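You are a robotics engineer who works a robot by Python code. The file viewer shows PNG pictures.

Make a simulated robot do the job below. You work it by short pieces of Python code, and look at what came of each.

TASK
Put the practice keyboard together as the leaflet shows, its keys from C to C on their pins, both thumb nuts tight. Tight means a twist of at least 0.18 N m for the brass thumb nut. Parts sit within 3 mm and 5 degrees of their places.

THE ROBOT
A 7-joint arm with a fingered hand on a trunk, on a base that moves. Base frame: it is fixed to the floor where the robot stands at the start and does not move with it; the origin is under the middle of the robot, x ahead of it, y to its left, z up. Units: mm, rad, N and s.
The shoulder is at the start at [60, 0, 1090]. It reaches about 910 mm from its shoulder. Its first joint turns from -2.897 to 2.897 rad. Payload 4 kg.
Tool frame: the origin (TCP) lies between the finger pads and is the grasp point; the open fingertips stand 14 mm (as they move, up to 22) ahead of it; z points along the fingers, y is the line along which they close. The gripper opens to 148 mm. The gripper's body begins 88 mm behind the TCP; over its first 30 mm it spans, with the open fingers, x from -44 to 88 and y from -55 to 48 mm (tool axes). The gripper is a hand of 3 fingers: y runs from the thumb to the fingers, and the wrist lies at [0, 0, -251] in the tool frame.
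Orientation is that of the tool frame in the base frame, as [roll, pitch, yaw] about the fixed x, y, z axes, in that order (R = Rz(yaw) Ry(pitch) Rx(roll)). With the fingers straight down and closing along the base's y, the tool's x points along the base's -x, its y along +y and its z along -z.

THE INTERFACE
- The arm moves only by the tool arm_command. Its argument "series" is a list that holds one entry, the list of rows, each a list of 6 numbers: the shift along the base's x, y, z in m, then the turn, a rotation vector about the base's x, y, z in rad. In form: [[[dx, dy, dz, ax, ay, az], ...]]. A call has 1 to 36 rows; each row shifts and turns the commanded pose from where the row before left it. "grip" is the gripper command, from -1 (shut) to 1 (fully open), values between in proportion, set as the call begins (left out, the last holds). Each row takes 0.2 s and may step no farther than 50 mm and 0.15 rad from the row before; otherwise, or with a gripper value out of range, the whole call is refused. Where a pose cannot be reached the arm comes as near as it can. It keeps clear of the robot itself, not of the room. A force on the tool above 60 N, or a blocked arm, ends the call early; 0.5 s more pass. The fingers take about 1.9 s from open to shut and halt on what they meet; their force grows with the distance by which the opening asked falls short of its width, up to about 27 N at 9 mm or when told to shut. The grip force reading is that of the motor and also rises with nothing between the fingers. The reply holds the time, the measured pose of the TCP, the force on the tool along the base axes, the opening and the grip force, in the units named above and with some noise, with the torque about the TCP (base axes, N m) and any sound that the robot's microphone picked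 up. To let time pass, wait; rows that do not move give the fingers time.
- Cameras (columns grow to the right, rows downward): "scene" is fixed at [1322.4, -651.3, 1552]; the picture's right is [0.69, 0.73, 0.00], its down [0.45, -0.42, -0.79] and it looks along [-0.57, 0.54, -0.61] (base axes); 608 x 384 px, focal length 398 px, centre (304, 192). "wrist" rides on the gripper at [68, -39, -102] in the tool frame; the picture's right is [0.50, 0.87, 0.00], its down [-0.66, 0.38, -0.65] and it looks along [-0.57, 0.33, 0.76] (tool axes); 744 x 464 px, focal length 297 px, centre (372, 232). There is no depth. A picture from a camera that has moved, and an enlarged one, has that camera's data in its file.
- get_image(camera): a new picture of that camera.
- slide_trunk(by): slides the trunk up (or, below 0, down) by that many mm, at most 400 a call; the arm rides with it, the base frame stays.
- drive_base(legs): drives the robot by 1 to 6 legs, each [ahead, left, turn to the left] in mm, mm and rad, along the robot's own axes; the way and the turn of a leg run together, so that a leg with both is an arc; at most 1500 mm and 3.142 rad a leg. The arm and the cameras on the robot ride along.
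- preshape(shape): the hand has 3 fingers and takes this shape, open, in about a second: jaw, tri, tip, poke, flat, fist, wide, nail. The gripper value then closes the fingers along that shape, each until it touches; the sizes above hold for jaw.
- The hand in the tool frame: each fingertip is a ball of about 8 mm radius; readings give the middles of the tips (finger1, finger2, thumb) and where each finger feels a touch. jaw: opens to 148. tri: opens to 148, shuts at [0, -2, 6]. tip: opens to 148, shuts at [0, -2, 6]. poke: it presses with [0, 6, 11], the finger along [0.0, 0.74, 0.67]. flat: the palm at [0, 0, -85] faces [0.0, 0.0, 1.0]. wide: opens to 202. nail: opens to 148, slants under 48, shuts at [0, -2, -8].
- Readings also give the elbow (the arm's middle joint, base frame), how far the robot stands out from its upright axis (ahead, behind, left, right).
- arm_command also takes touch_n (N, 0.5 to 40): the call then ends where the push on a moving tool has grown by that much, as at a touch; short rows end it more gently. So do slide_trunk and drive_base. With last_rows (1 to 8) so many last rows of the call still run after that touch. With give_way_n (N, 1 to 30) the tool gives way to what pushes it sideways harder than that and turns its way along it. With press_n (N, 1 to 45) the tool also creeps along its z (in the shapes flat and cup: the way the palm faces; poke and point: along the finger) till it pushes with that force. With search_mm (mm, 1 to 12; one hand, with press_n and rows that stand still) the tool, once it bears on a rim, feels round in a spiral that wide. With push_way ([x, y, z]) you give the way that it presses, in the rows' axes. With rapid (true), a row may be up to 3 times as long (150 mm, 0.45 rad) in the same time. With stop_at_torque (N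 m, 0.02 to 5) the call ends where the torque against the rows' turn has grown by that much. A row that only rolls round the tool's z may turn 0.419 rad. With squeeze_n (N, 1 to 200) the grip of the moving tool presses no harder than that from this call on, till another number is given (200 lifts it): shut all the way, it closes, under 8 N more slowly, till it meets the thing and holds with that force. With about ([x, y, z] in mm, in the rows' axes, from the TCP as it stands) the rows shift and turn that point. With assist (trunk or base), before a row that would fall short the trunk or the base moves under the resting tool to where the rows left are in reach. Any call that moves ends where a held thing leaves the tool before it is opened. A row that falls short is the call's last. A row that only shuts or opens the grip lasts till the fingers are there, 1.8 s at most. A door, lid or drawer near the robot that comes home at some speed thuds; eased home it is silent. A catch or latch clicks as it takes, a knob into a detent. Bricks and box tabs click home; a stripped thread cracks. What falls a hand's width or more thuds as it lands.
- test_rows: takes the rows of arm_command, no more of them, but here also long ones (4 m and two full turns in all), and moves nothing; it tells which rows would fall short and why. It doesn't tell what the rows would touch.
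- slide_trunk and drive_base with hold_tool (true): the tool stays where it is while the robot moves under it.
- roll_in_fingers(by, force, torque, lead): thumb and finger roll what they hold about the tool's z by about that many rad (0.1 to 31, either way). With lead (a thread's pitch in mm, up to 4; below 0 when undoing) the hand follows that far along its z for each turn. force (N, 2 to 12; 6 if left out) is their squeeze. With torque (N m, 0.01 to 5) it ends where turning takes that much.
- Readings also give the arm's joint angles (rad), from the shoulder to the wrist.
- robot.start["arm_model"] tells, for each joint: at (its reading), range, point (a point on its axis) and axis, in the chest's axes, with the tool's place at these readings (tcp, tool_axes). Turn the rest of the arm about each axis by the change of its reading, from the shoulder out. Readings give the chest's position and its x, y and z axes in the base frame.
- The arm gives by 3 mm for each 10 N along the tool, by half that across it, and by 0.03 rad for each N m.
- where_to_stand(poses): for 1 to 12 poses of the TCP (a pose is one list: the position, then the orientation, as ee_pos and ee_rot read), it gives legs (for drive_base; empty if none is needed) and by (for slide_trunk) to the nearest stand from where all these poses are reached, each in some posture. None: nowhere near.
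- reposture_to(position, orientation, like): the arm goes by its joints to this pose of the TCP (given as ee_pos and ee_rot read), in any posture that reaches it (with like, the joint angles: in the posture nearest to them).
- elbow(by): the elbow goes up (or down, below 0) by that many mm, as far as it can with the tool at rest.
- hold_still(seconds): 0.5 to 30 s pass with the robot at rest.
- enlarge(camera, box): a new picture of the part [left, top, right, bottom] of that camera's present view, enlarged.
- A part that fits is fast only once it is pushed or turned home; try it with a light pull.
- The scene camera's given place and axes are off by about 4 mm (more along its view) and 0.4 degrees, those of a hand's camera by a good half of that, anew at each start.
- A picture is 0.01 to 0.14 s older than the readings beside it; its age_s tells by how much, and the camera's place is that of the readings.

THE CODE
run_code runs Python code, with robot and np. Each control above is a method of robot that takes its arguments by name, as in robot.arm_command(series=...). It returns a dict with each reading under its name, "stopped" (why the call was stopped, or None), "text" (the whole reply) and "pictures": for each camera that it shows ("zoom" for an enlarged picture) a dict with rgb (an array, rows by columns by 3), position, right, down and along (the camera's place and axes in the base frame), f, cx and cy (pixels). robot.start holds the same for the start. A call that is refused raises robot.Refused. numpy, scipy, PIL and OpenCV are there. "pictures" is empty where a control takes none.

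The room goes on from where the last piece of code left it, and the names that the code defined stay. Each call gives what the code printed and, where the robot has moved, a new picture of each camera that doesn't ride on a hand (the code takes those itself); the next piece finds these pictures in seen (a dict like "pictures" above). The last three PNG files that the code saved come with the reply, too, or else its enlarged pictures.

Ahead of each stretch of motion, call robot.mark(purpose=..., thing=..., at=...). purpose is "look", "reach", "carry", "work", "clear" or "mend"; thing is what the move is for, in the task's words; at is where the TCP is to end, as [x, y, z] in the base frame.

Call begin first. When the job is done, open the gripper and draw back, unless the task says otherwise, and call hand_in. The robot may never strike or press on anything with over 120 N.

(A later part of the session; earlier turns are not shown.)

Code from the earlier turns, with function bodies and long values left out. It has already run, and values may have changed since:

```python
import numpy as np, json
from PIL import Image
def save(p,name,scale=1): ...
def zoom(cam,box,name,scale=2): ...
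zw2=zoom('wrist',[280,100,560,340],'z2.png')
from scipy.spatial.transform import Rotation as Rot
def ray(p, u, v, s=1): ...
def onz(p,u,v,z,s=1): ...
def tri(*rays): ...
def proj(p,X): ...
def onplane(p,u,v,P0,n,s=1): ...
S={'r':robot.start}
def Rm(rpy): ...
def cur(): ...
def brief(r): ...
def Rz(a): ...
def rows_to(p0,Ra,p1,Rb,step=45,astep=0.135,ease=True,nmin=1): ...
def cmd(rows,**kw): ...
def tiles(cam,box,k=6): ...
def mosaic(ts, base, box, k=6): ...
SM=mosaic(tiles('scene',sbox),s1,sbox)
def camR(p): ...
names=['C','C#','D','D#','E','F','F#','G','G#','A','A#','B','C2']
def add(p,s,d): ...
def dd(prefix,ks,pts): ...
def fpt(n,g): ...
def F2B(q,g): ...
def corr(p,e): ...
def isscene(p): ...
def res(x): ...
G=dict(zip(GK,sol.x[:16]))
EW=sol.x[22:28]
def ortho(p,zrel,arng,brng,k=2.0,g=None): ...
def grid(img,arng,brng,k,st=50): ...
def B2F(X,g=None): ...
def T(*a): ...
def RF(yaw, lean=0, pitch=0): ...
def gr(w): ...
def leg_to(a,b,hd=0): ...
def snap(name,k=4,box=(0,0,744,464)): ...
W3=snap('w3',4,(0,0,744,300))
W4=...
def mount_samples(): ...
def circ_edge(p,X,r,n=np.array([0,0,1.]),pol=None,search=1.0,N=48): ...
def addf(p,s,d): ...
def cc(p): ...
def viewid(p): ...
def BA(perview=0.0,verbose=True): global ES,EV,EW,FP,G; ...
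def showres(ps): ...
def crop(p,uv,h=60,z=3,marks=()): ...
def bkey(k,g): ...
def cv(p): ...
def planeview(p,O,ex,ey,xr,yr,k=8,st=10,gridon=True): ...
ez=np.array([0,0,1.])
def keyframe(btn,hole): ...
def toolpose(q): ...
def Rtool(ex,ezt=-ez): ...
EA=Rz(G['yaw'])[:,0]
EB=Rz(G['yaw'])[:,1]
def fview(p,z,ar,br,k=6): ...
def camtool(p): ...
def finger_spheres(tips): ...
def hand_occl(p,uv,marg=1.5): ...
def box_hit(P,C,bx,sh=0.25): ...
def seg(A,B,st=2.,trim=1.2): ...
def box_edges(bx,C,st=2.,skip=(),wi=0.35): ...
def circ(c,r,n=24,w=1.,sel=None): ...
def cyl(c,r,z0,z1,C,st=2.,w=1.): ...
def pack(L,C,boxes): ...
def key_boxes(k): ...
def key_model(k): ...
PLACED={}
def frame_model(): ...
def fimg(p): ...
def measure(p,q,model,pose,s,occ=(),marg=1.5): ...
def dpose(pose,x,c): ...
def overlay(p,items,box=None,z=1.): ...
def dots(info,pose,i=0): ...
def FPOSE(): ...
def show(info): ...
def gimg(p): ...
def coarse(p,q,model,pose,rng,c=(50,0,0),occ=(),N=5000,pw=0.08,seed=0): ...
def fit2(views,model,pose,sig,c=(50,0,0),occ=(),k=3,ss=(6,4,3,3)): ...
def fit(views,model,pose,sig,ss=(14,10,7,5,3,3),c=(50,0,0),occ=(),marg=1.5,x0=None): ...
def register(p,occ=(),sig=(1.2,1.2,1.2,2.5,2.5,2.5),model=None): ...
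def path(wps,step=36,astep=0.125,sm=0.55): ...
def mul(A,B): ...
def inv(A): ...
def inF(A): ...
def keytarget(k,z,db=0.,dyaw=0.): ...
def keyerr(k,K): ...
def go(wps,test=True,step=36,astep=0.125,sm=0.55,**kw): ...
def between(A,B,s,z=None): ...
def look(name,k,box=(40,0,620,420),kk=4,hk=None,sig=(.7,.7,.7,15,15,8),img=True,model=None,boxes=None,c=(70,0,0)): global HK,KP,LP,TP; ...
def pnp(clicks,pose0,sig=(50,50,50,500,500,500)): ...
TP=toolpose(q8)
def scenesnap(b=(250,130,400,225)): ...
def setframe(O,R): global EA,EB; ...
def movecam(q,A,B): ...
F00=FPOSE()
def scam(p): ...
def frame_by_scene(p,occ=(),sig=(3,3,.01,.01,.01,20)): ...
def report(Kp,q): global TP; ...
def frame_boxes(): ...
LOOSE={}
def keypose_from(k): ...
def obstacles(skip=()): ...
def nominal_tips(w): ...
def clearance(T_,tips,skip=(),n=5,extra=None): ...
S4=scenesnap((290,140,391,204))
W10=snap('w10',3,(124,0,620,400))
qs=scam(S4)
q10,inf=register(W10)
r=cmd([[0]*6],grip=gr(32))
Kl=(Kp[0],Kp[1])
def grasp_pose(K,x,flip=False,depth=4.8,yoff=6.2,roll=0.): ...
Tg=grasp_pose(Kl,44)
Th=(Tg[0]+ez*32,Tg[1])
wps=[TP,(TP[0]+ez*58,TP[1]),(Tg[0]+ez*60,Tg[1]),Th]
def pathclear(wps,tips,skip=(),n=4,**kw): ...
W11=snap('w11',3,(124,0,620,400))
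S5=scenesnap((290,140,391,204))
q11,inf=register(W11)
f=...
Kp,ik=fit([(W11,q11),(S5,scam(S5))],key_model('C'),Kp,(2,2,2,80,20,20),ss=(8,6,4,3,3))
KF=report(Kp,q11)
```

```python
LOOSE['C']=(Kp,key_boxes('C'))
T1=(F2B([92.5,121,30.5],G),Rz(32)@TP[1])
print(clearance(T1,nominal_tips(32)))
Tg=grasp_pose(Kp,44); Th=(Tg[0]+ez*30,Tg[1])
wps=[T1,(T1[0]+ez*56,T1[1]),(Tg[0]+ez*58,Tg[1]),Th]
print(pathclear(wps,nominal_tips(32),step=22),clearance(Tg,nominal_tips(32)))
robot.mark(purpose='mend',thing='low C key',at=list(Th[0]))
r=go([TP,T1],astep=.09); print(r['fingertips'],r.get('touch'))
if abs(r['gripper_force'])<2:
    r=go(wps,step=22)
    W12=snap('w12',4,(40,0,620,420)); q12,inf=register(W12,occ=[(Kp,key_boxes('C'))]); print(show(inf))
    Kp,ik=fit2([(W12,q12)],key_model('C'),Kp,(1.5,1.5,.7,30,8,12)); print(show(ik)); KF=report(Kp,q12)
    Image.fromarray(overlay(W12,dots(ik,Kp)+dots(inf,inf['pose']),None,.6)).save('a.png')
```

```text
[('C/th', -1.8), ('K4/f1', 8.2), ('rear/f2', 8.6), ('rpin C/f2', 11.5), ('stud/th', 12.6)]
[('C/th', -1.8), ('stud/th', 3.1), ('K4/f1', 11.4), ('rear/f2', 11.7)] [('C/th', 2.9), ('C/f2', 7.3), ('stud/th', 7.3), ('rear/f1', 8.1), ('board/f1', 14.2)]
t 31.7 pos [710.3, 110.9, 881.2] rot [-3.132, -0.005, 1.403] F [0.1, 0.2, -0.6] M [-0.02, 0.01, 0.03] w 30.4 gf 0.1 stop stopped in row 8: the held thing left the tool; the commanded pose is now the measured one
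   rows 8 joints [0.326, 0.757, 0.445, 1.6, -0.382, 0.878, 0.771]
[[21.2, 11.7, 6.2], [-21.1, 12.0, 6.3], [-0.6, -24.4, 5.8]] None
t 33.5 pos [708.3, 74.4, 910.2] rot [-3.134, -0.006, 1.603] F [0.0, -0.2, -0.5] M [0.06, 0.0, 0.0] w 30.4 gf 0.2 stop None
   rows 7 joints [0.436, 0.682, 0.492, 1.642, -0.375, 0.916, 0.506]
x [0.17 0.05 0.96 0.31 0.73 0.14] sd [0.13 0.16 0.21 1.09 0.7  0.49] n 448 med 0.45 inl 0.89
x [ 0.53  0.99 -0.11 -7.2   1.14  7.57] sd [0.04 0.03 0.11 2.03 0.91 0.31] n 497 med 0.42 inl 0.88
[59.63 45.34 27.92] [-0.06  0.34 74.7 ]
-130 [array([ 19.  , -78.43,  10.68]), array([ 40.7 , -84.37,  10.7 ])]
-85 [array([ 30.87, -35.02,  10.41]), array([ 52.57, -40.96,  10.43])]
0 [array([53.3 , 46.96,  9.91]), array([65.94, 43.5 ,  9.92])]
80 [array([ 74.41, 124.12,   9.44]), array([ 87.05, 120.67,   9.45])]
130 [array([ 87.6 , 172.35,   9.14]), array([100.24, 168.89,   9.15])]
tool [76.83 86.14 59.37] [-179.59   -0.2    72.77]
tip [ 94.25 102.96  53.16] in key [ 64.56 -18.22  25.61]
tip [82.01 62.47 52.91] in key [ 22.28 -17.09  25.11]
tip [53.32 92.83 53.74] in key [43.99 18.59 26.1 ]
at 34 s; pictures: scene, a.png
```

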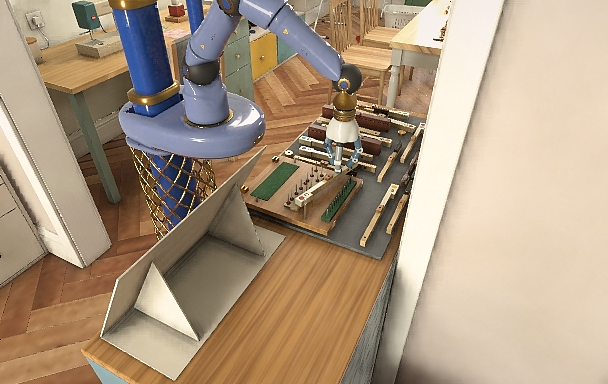

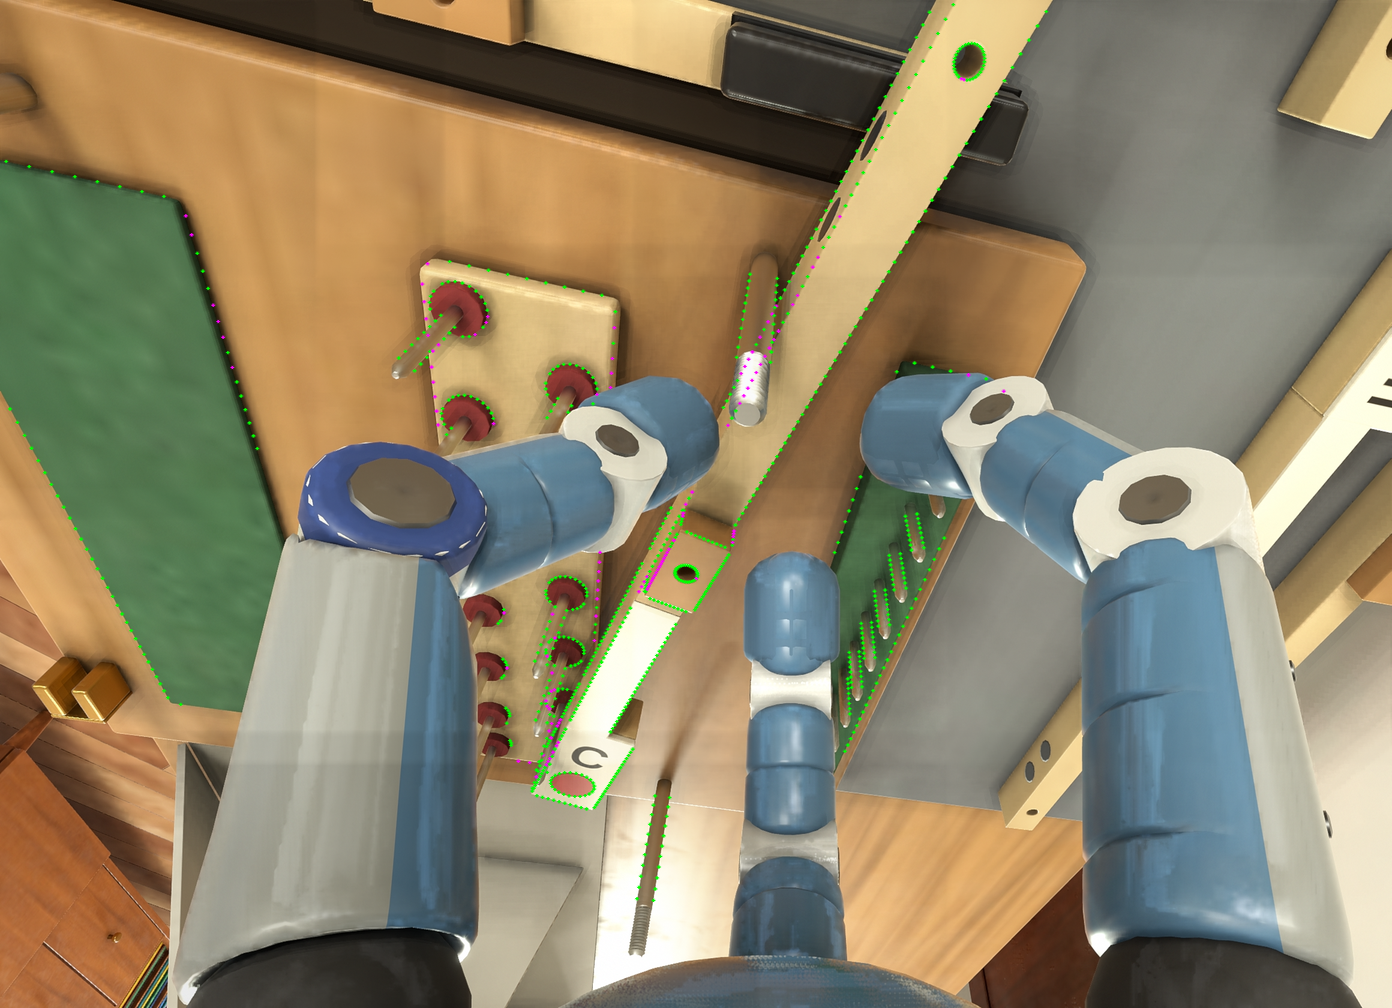

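```python
LOOSE['C']=(Kp,key_boxes('C'))
Tg=grasp_pose(Kp,43,depth=5.0)
print(pathclear([TP,Tg],nominal_tips(32),step=12))
robot.mark(purpose='mend',thing='low C key',at=list(Tg[0]))
r=go([TP,(Tg[0]+ez*15,Tg[1]),Tg],step=12)
r=cmd([[0]*6],grip=-1,squeeze_n=15); print(r['fingertips'],r.get('touch'))
HK=mul(inv(Tg),Kp); del LOOSE['C']
def hkstr(): return 'in hand %s %s'%(HK[0],Rot.from_matrix(HK[1]@np.diag([1,-1,-1] if HK[1][0,0]>0 else [-1,1,-1])).as_rotvec()*1000)
look('w13','C',sig=(1.5,1.5,1,30,15,15),img=False); print(hkstr())
robot.mark(purpose='carry',thing='low C key',at=list(TP[0]+ez*40))
r=go([TP,(TP[0]+ez*40,TP[1])],step=12); print(r['fingertips'],r.get('touch'))
look('w14','C',sig=(1.5,1.5,1,30,60,15),c=(43,0,-5)); print(hkstr())
```

```text
[('C/th', 3.0), ('C/f2', 3.5), ('stud/th', 6.7), ('rear/f1', 8.3)]
t 34.8 pos [708.1, 71.8, 878.6] rot [3.141, 0.002, 1.632] F [0.3, -0.7, 0.2] M [0.03, -0.01, -0.01] w 30.4 gf 0.0 stop None
   rows 4 joints [0.419, 0.731, 0.464, 1.663, -0.412, 0.846, 0.503]
t 35.9 pos [708.3, 71.8, 878.1] rot [3.141, 0.002, 1.632] F [0.2, -0.1, -0.5] M [-0.04, 0.0, -0.01] w 15.3 gf 10.6 stop None
[[9.5, 6.7, 6.8], [-14.5, 8.1, 6.1], [0.0, -18.9, 7.5]] [[10.7, -0.4, 5.9], [-14.2, 1.2, 6.1], [-0.2, -12.7, 6.9]]
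part  x [ 0.09 -0.37  0.21 44.83 -4.47  9.03] sd [0.04 0.04 0.12 1.97 0.92 0.37] n 435 med 0.41 inl 0.76 0.8
frame x [-0.05 -0.79 -0.13  1.75 -0.19  0.99] sd [0.12 0.12 0.18 0.99 0.79 0.56] n 301 med 0.61 inl 0.86 0.8
bal [ 59.29 -42.17   9.91] rear [-25.86  68.9    9.46] front b,z [-167.73   10.42] rot [  35.14   32.51 1308.06]
in hand [-42.91  -5.21   0.37] [43.84 -1.45 -8.9 ]
t 37.3 pos [705.6, 72.6, 916.6] rot [3.141, 0.0, 1.632] F [0.0, 0.2, -0.8] M [-0.01, -0.02, 0.05] w 13.0 gf 14.4 stop None
   rows 5 joints [0.454, 0.667, 0.515, 1.651, -0.391, 0.929, 0.489]
[[5.8, 6.4, 4.2], [-5.6, 6.7, 3.0], [-0.2, -15.4, 5.9]] [[4.4, 4.5, 5.0], [-3.8, 3.8, 5.1], [-0.4, -11.9, 6.0]]
part  x [   0.     -1.08    1.53 -124.94  -37.95  -10.75] sd [0.03 0.04 0.09 1.85 0.96 0.37] n 434 med 0.50 inl 0.84 0.75
frame x [-0.83 -0.53 -0.01  1.1  -1.13  1.34] sd [0.15 0.17 0.2  1.03 0.79 0.5 ] n 402 med 0.55 inl 0.85 0.72
bal [ 60.05 -41.84  48.72] rear [-23.99  68.83  52.79] front b,z [-166.96   44.12] rot [ -45.35  -81.94 1295.95]
in hand [-43.06  -5.12   0.55] [-80.94  36.81   2.6 ]
at 37 s; pictures: scene, a.png
```

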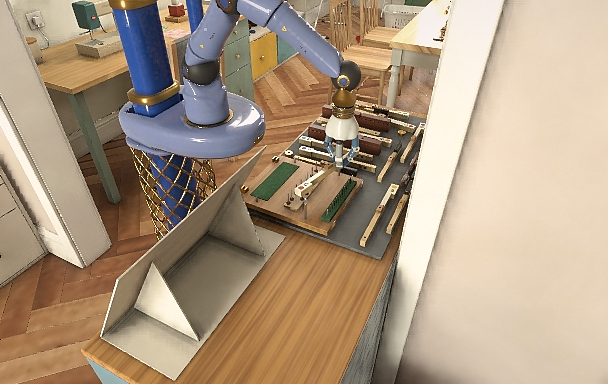

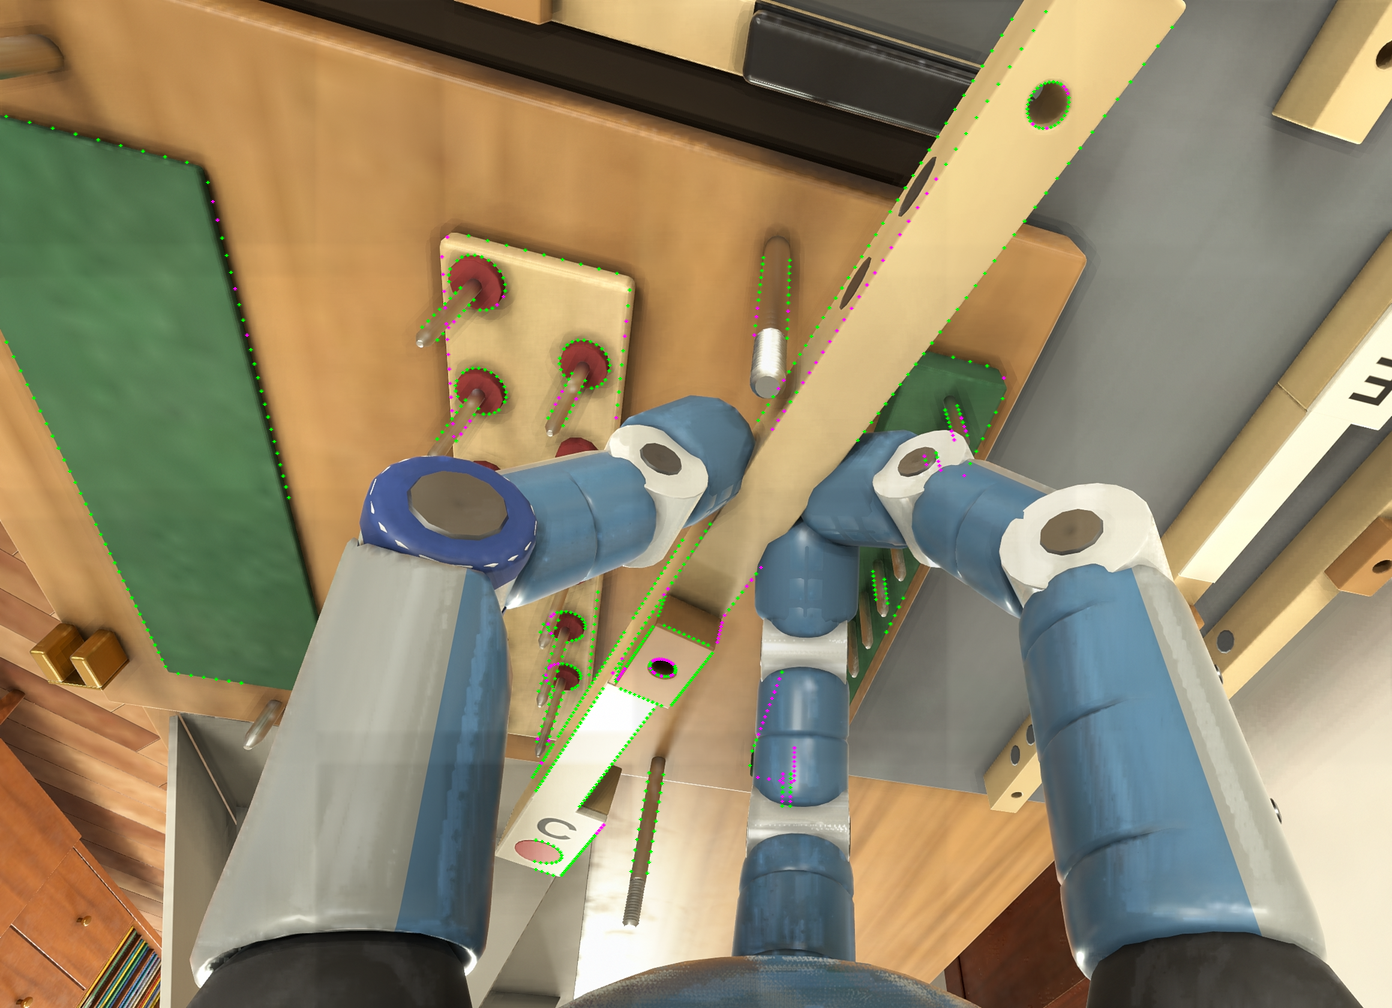

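```python
def refit(p,k,sig=(1,1,1,80,30,15),c=(43,0,-5),model=None):
    global HK,KP
    q=p['q']; K,ik=fit2([(p,q)],model or key_model(k),KP,sig,c=c); KP=K; HK=mul(inv(toolpose(q)),K); print(show(ik),hkstr()); return ik
ik=refit(LP,'C')
Image.fromarray(overlay(LP,dots(ik,KP),(700,0,2100,1500),.9)).save('b.png')
Tg=mul(keytarget('C',41.5+18+7),inv(HK))
wps=[TP,(TP[0]+ez*20,TP[1]),(Tg[0]+ez*18,Tg[1]),(Tg[0],Tg[1],12)]
print(pathclear(wps,S['r']['fingertips']))
for z in(45,42,39,36,32,28): print(z,clearance(mul(keytarget('C',z),inv(HK)),S['r']['fingertips'],n=2),clearance(mul(keytarget('C',z),inv(HK)),nominal_tips(28),n=2))
```

```text
x [ 0.01  0.01  0.05 -1.09 -0.41  0.14] sd [0.04 0.03 0.09 1.82 0.98 0.33] n 435 med 0.50 inl 0.86 in hand [-43.05  -5.14   0.51] [-82.04  37.21   2.46]
[('stud/th', 8.3), ('pin C#/f2', 14.6), ('pin D#/f2', 28.0), ('pin C/f2', 33.9)]
45 [('pin C#/f2', 0.2), ('stud/th', 9.9)] [('pin C#/f2', -8.3), ('stud/th', 10.3)]
42 [('pin C#/f2', -1.1), ('stud/th', 9.9)] [('pin C#/f2', -8.3), ('pin D/f2', 9.5)]
39 [('pin C#/f2', -1.9), ('pin D#/f2', 9.3)] [('pin C#/f2', -8.3), ('pin D/f2', 8.0)]
36 [('pin C#/f2', -2.1), ('pin D#/f2', 7.4)] [('pin C#/f2', -8.3), ('pin D/f2', 6.2)]
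32 [('pin C#/f2', -2.1), ('pin D#/f2', 5.0)] [('pin C#/f2', -8.3), ('pin D/f2', 4.0)]
28 [('pin C#/f2', -2.1), ('pin D#/f2', 2.6)] [('pin C#/f2', -8.3), ('pin D/f2', 1.8)]
at 37 s; pictures: b.png
```

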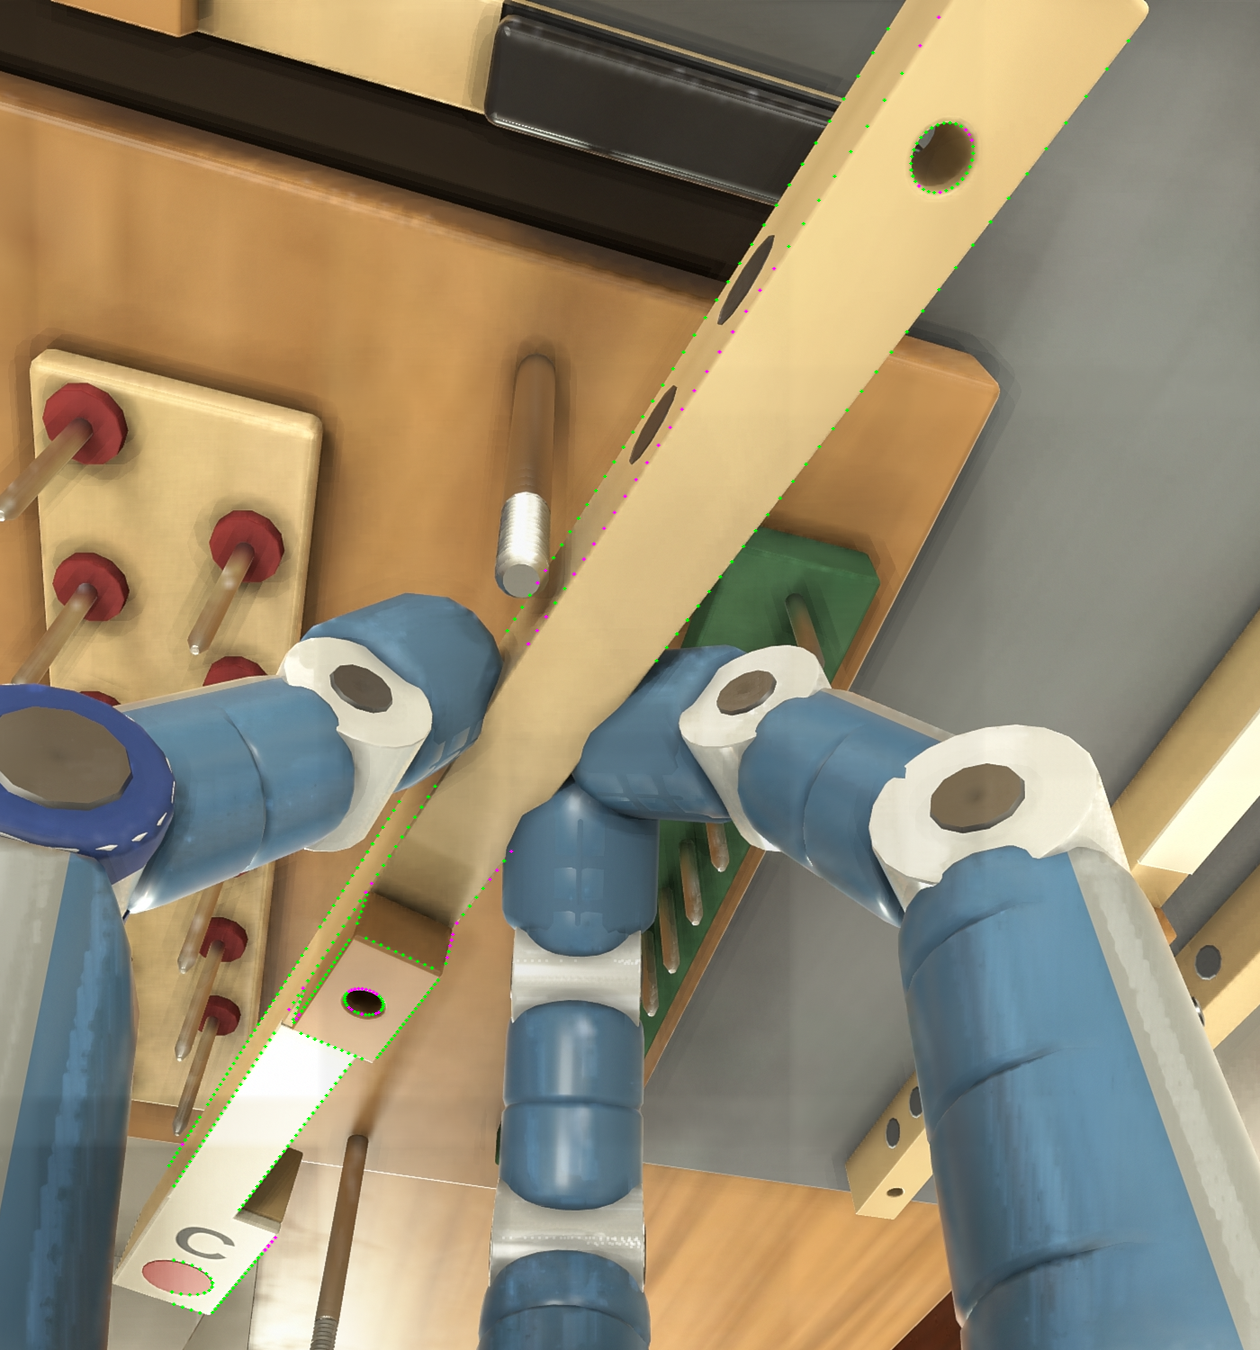

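```python
robot.mark(purpose='carry',thing='low C key',at=list(Tg[0]))
r=go(wps); print(r['fingertips'],r.get('touch'))
look('w15','C',sig=(1,1,1,40,40,15),c=(43,0,-5)); print(hkstr())
```

```text
t 40.5 pos [677.9, 59.8, 915.5] rot [-3.063, 0.033, 0.338] F [0.7, 0.2, -1.5] M [-0.02, -0.02, -0.01] w 12.9 gf 14.8 stop None
   rows 14 joints [0.333, 0.576, 0.26, 1.744, -0.087, 0.881, 1.522]
[[5.8, 6.4, 4.2], [-5.6, 6.7, 3.0], [-0.2, -15.4, 5.9]] [[3.1, 3.6, 4.9], [-3.2, 4.3, 5.1], [-0.1, -11.1, 6.2]]
part  x [-0.09  0.01  0.05  3.74 -1.76  1.98] sd [0.03 0.02 0.09 1.76 0.93 0.32] n 425 med 0.42 inl 0.81 0.79
frame x [-1.23  0.71 -0.54  0.28 -0.39 -1.09] sd [0.23 0.23 0.34 1.42 1.43 0.61] n 282 med 0.55 inl 0.95 0.75
bal [ 1.13 -0.78 48.84] rear [ 1.14 -0.26 49.41] front b,z [-1.37 48.2 ] rot [-0.5  -4.98  4.62]
in hand [-43.15  -5.04   0.53] [-78.34  38.89   0.34]
at 40 s; pictures: scene, a.png
```

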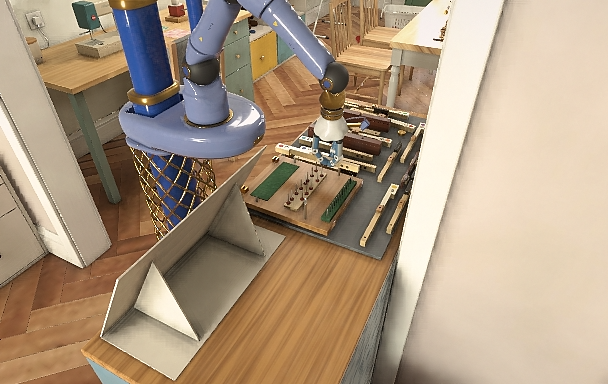

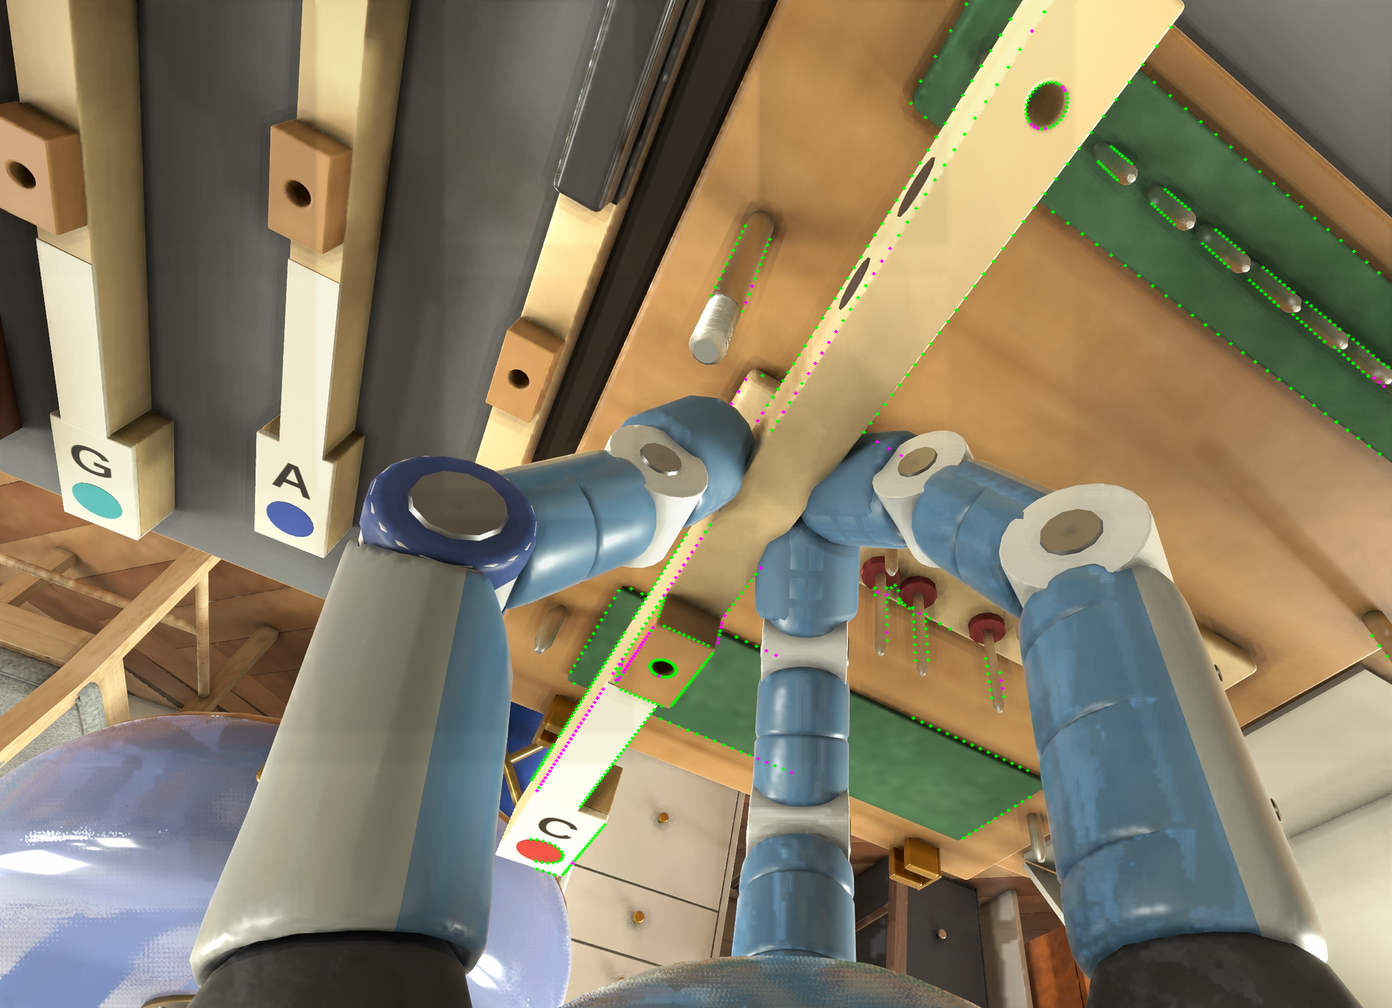

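```python
def kt(k,zb,db=0.,dyaw=0.): return mul(keytarget(k,zb+18,db,dyaw),inv(HK))
robot.mark(purpose='carry',thing='low C key',at=list(kt('C',27.5)[0]))
r=go([TP,kt('C',45),kt('C',35.5)],step=4,touch_n=3); print(r['fingertips'])
look('w16','C',sig=(.7,.7,.7,20,20,10),c=(43,0,-5),box=(124,0,620,400)); print(hkstr())
```

```text
t 41.9 pos [677.3, 60.8, 902.2] rot [-3.06, 0.04, 0.334] F [-0.2, 0.2, -0.5] M [0.02, -0.03, -0.01] w 12.9 gf 15.0 stop None
   rows 5 joints [0.326, 0.6, 0.253, 1.747, -0.089, 0.859, 1.527]
[[5.8, 6.4, 4.2], [-5.6, 6.7, 3.0], [-0.2, -15.4, 5.9]]
part  x [-0.02 -0.02 -0.   -0.07 -0.19  0.17] sd [0.03 0.02 0.09 1.75 0.91 0.32] n 432 med 0.47 inl 0.82 0.8
frame x [-0.65  0.41  0.93 -0.84 -0.04  0.34] sd [0.19 0.21 0.28 1.35 1.25 0.64] n 287 med 0.54 inl 0.91 0.74
bal [ 0.41  0.51 36.6 ] rear [ 0.42  0.5  36.41] front b,z [ 0.51 36.82] rot [1.28 1.71 0.23]
in hand [-43.17  -5.02   0.54] [-78.41  39.08   0.16]
at 42 s; pictures: scene, a.png
```

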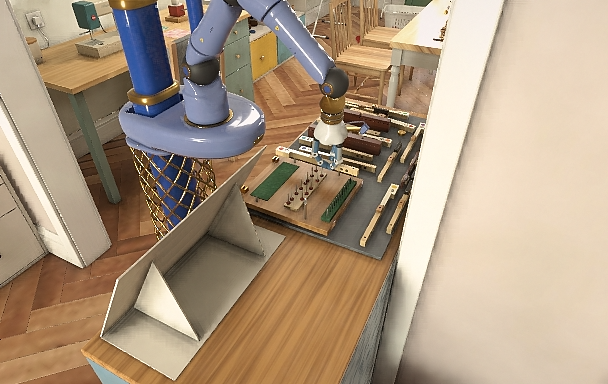

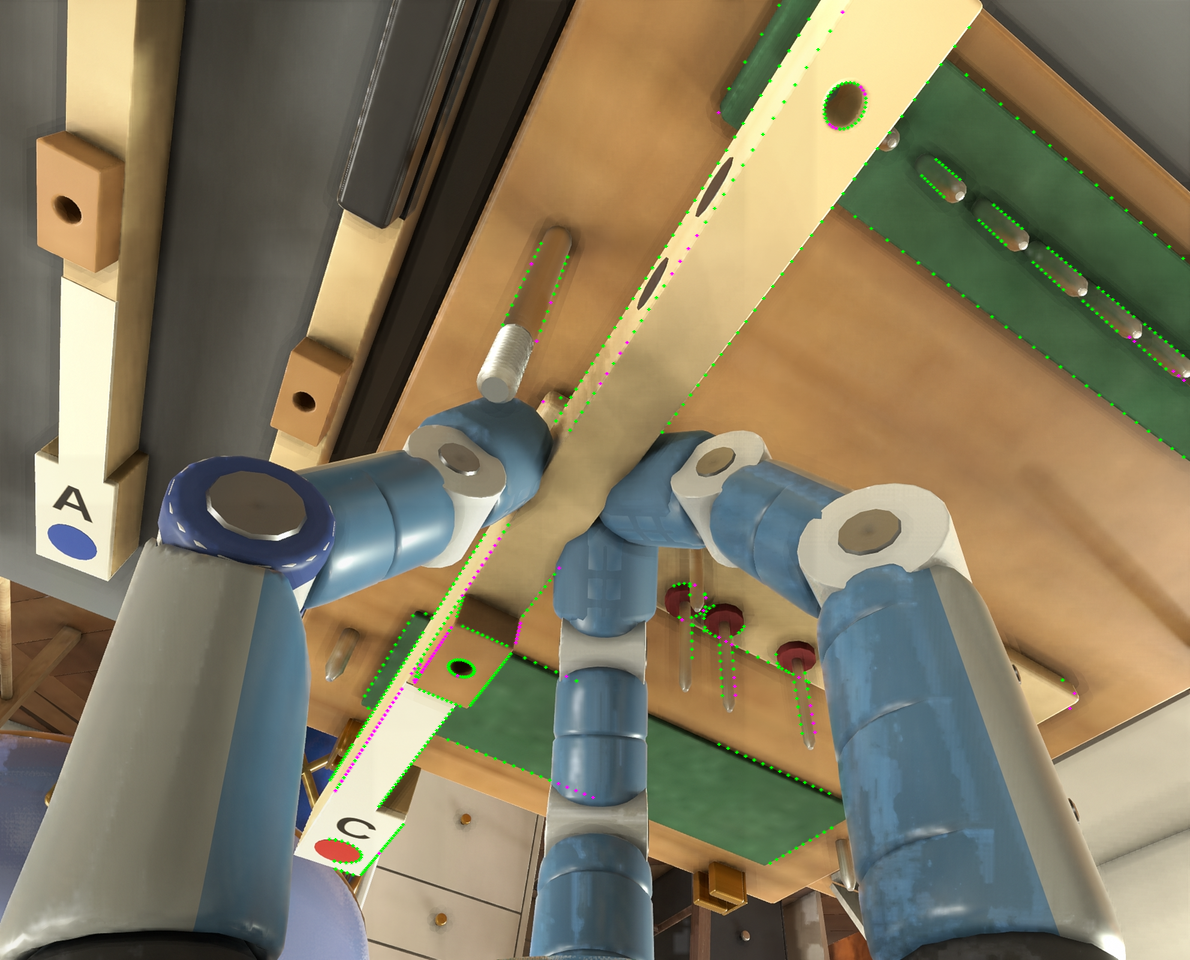

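```python
r=go([TP,kt('C',27.0)],step=4,touch_n=3); print(r['fingertips'],r.get('touch'))
look('w17','C',sig=(.7,.7,.7,20,20,10),c=(43,0,-5),box=(124,0,620,400)); print(hkstr())
print(clearance(TP,r['fingertips']))
for da,dz in((8,0),(9,0),(10,0),(9,2)): print(da,dz,clearance((TP[0]+EA*da+ez*dz,TP[1]),nominal_tips(24),n=3))
```

```text
t 43.5 pos [677.4, 59.3, 894.9] rot [-3.06, 0.04, 0.334] F [0.6, -0.6, -1.6] M [0.01, -0.05, -0.02] w 12.6 gf 14.9 stop stopped in row 4: the force on the tool changed by as much as was asked; the commanded pose now lies on the row's line, as far along as the tool got
   rows 4 joints [0.326, 0.614, 0.248, 1.754, -0.091, 0.84, 1.525]
[[5.8, 6.4, 4.2], [-4.6, 7.7, 3.4], [-0.2, -15.4, 5.9]] [[3.1, 4.5, 5.2], None, [0.0, -11.0, 6.0]]
part  x [ 0.08  0.05 -0.01  0.65 -1.49  5.55] sd [0.04 0.02 0.09 1.73 0.87 0.31] n 432 med 0.41 inl 0.81 0.8
frame x [ 0.34  0.45 -0.51 -0.25 -1.7   0.9 ] sd [0.17 0.2  0.27 1.42 1.17 0.66] n 265 med 0.62 inl 0.91 0.73
bal [-0.24 -0.53 28.38] rear [-0.25  0.1  28.34] front b,z [-1.25 28.42] rot [2.07 0.33 5.73]
in hand [-43.09  -4.82   0.59] [-77.87  40.34  -5.45]
[('pin C#/f2', 2.0), ('stud/th', 10.0), ('pin D#/f2', 12.4), ('pin D/f2', 24.5), ('rail/f2', 25.7)]
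8 0 [('pin C#/f2', -3.5), ('stud/th', 2.2), ('pin D#/f2', 14.7)]
9 0 [('pin C#/f2', -2.5), ('stud/th', 1.3), ('pin D#/f2', 14.8)]
10 0 [('pin C#/f2', -1.6), ('stud/th', 0.3), ('pin D#/f2', 14.8)]
9 2 [('pin C#/f2', -1.7), ('stud/th', 1.3), ('pin D#/f2', 15.6)]
at 43 s; pictures: scene, a.png
```

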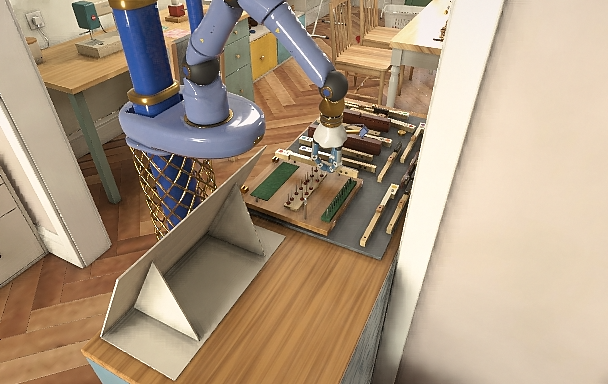

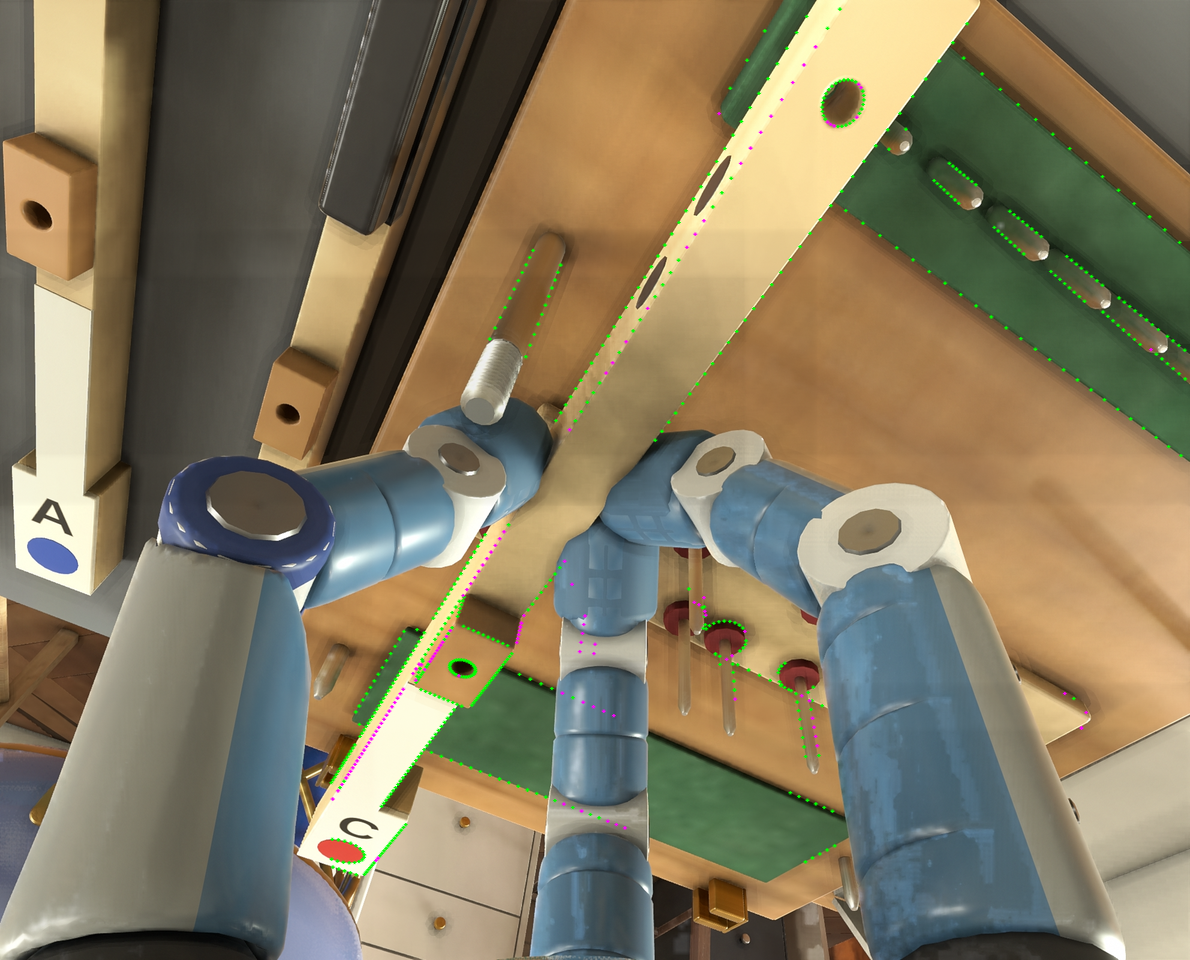

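```python
robot.mark(purpose='clear',thing='low C key',at=list(TP[0]+EA*9+ez*30))
def dv(a=0,b=0,z=0,yaw=0): return list(np.r_[(EA*a+EB*b+ez*z)/1000,0,0,np.radians(yaw)])
r=cmd([dv(9),dv(0,0,2),dv(0,0,10),dv(0,0,12),dv(0,0,6)],grip=gr(23)); print(r['fingertips'],r.get('touch'))
def check(k,name='chk',box=(124,0,620,400),img=True,z=28):
    global TP,LP
    p=snap(name,4,box); LP=p; PLACED[k]=1
    q,inf=register(p); TP=toolpose(q)
    occ=[(keytarget(j,28),key_boxes(j)) for j in PLACED if j in names and j!=k]
    K,ik=fit2([(p,q)],key_model(k),keytarget(k,z),(.7,.7,2,15,15,6),occ=occ)
    print('frame',show(inf)); print('key',show(ik),round(ik['sc'],2)); print(k,keyerr(k,K)); PLACED[k]=K
    if img: Image.fromarray(overlay(p,dots(ik,K)+dots(inf,inf['pose']),None,.5)).save('a.png')
check('C')
```

```text
t 44.8 pos [685.2, 61.1, 924.8] rot [-3.06, 0.04, 0.334] F [-0.1, -0.3, 0.6] M [0.01, 0.02, 0.03] w 22.1 gf 0.1 stop None
[[15.7, 10.7, 6.9], [-15.3, 9.2, 4.3], [-0.3, -20.1, 6.0]] None
frame x [-1.41  0.41  0.95 -0.39 -1.17  0.63] sd [0.19 0.2  0.22 1.14 1.14 0.41] n 547 med 0.45 inl 0.95
key x [ 0.42 -0.26  0.2  -1.17  0.11  2.62] sd [0.05 0.03 0.15 2.04 1.07 0.3 ] n 477 med 0.31 inl 0.87 0.79
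C bal [ 0.42 -0.41 10.2 ] rear [ 0.42 -0.11 10.19] front b,z [-0.75 10.22] rot [-1.17  0.11  2.62]
at 45 s; pictures: scene, a.png
```

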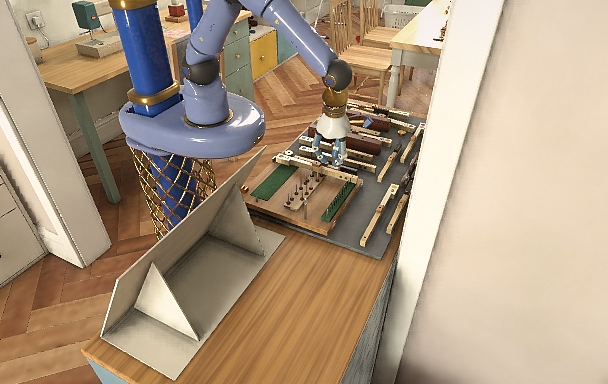

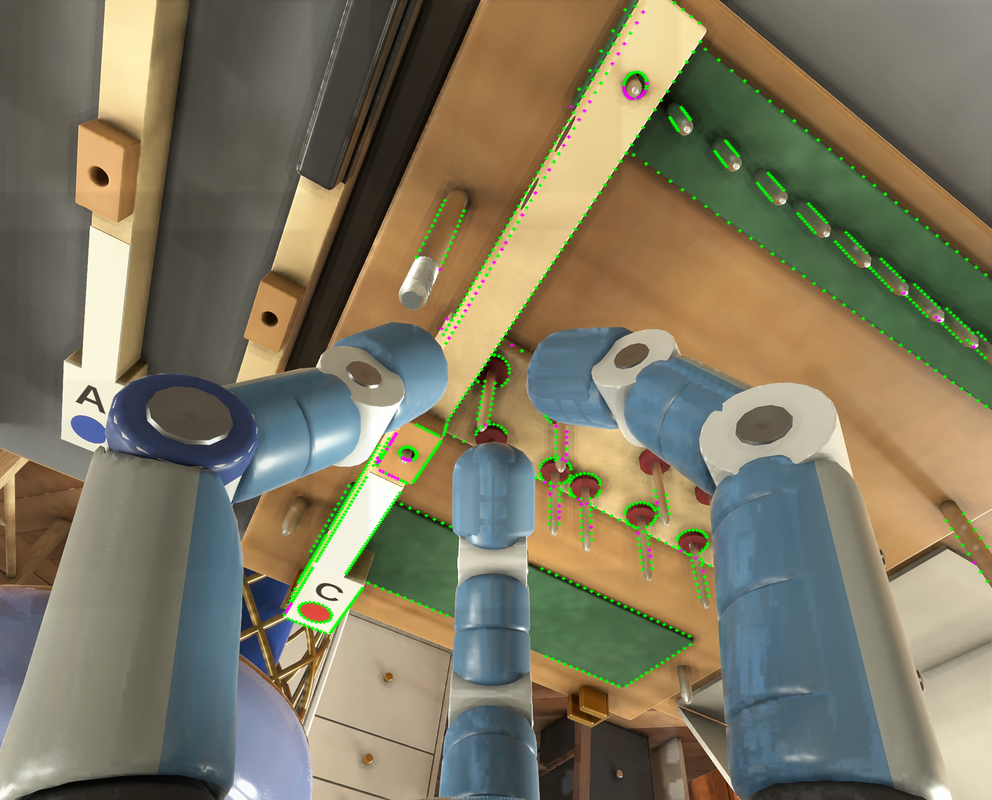

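```python
def oview(q,z,ar,br,k=3): return planeview(q,F00[0]+ez*z,-F00[1][:,1],F00[1][:,0],(-br[1],-br[0]),ar,k,st=20)
qS=scam(SM); qz=corr(zw2,EW)
a=np.hstack([oview(qS,23.5,(-170,150),(270,520)),oview(qz,23.5,(-170,150),(270,520))])
Image.fromarray(a).save('a.png')
def sview(q,a,br,zr=(-25,40),k=3.4): return planeview(q,F00[0]+F00[1][:,0]*a,-F00[1][:,1],ez,(-br[1],-br[0]),zr,k,st=20)
ims=[oview(W4['q'],-20.6,(200,290),(100,620),3.4),sview(W4['q'],240,(100,620)),sview(qz,240,(100,620)),sview(qS,246,(100,620)),oview(qS,8,(220,290),(100,620),3.4)]
Image.fromarray(np.vstack(ims)).save('b.png')
Image.fromarray(np.vstack([oview(qS,-2.6,(-140,160),(500,640),4).transpose(1,0,2)[:,::-1],oview(W3['q'],-2.6,(-140,160),(500,640),4).transpose(1,0,2)[:,::-1]])[::1]).save('c.png')
```

```text
at 45 s; pictures: a.png, b.png, c.png
```

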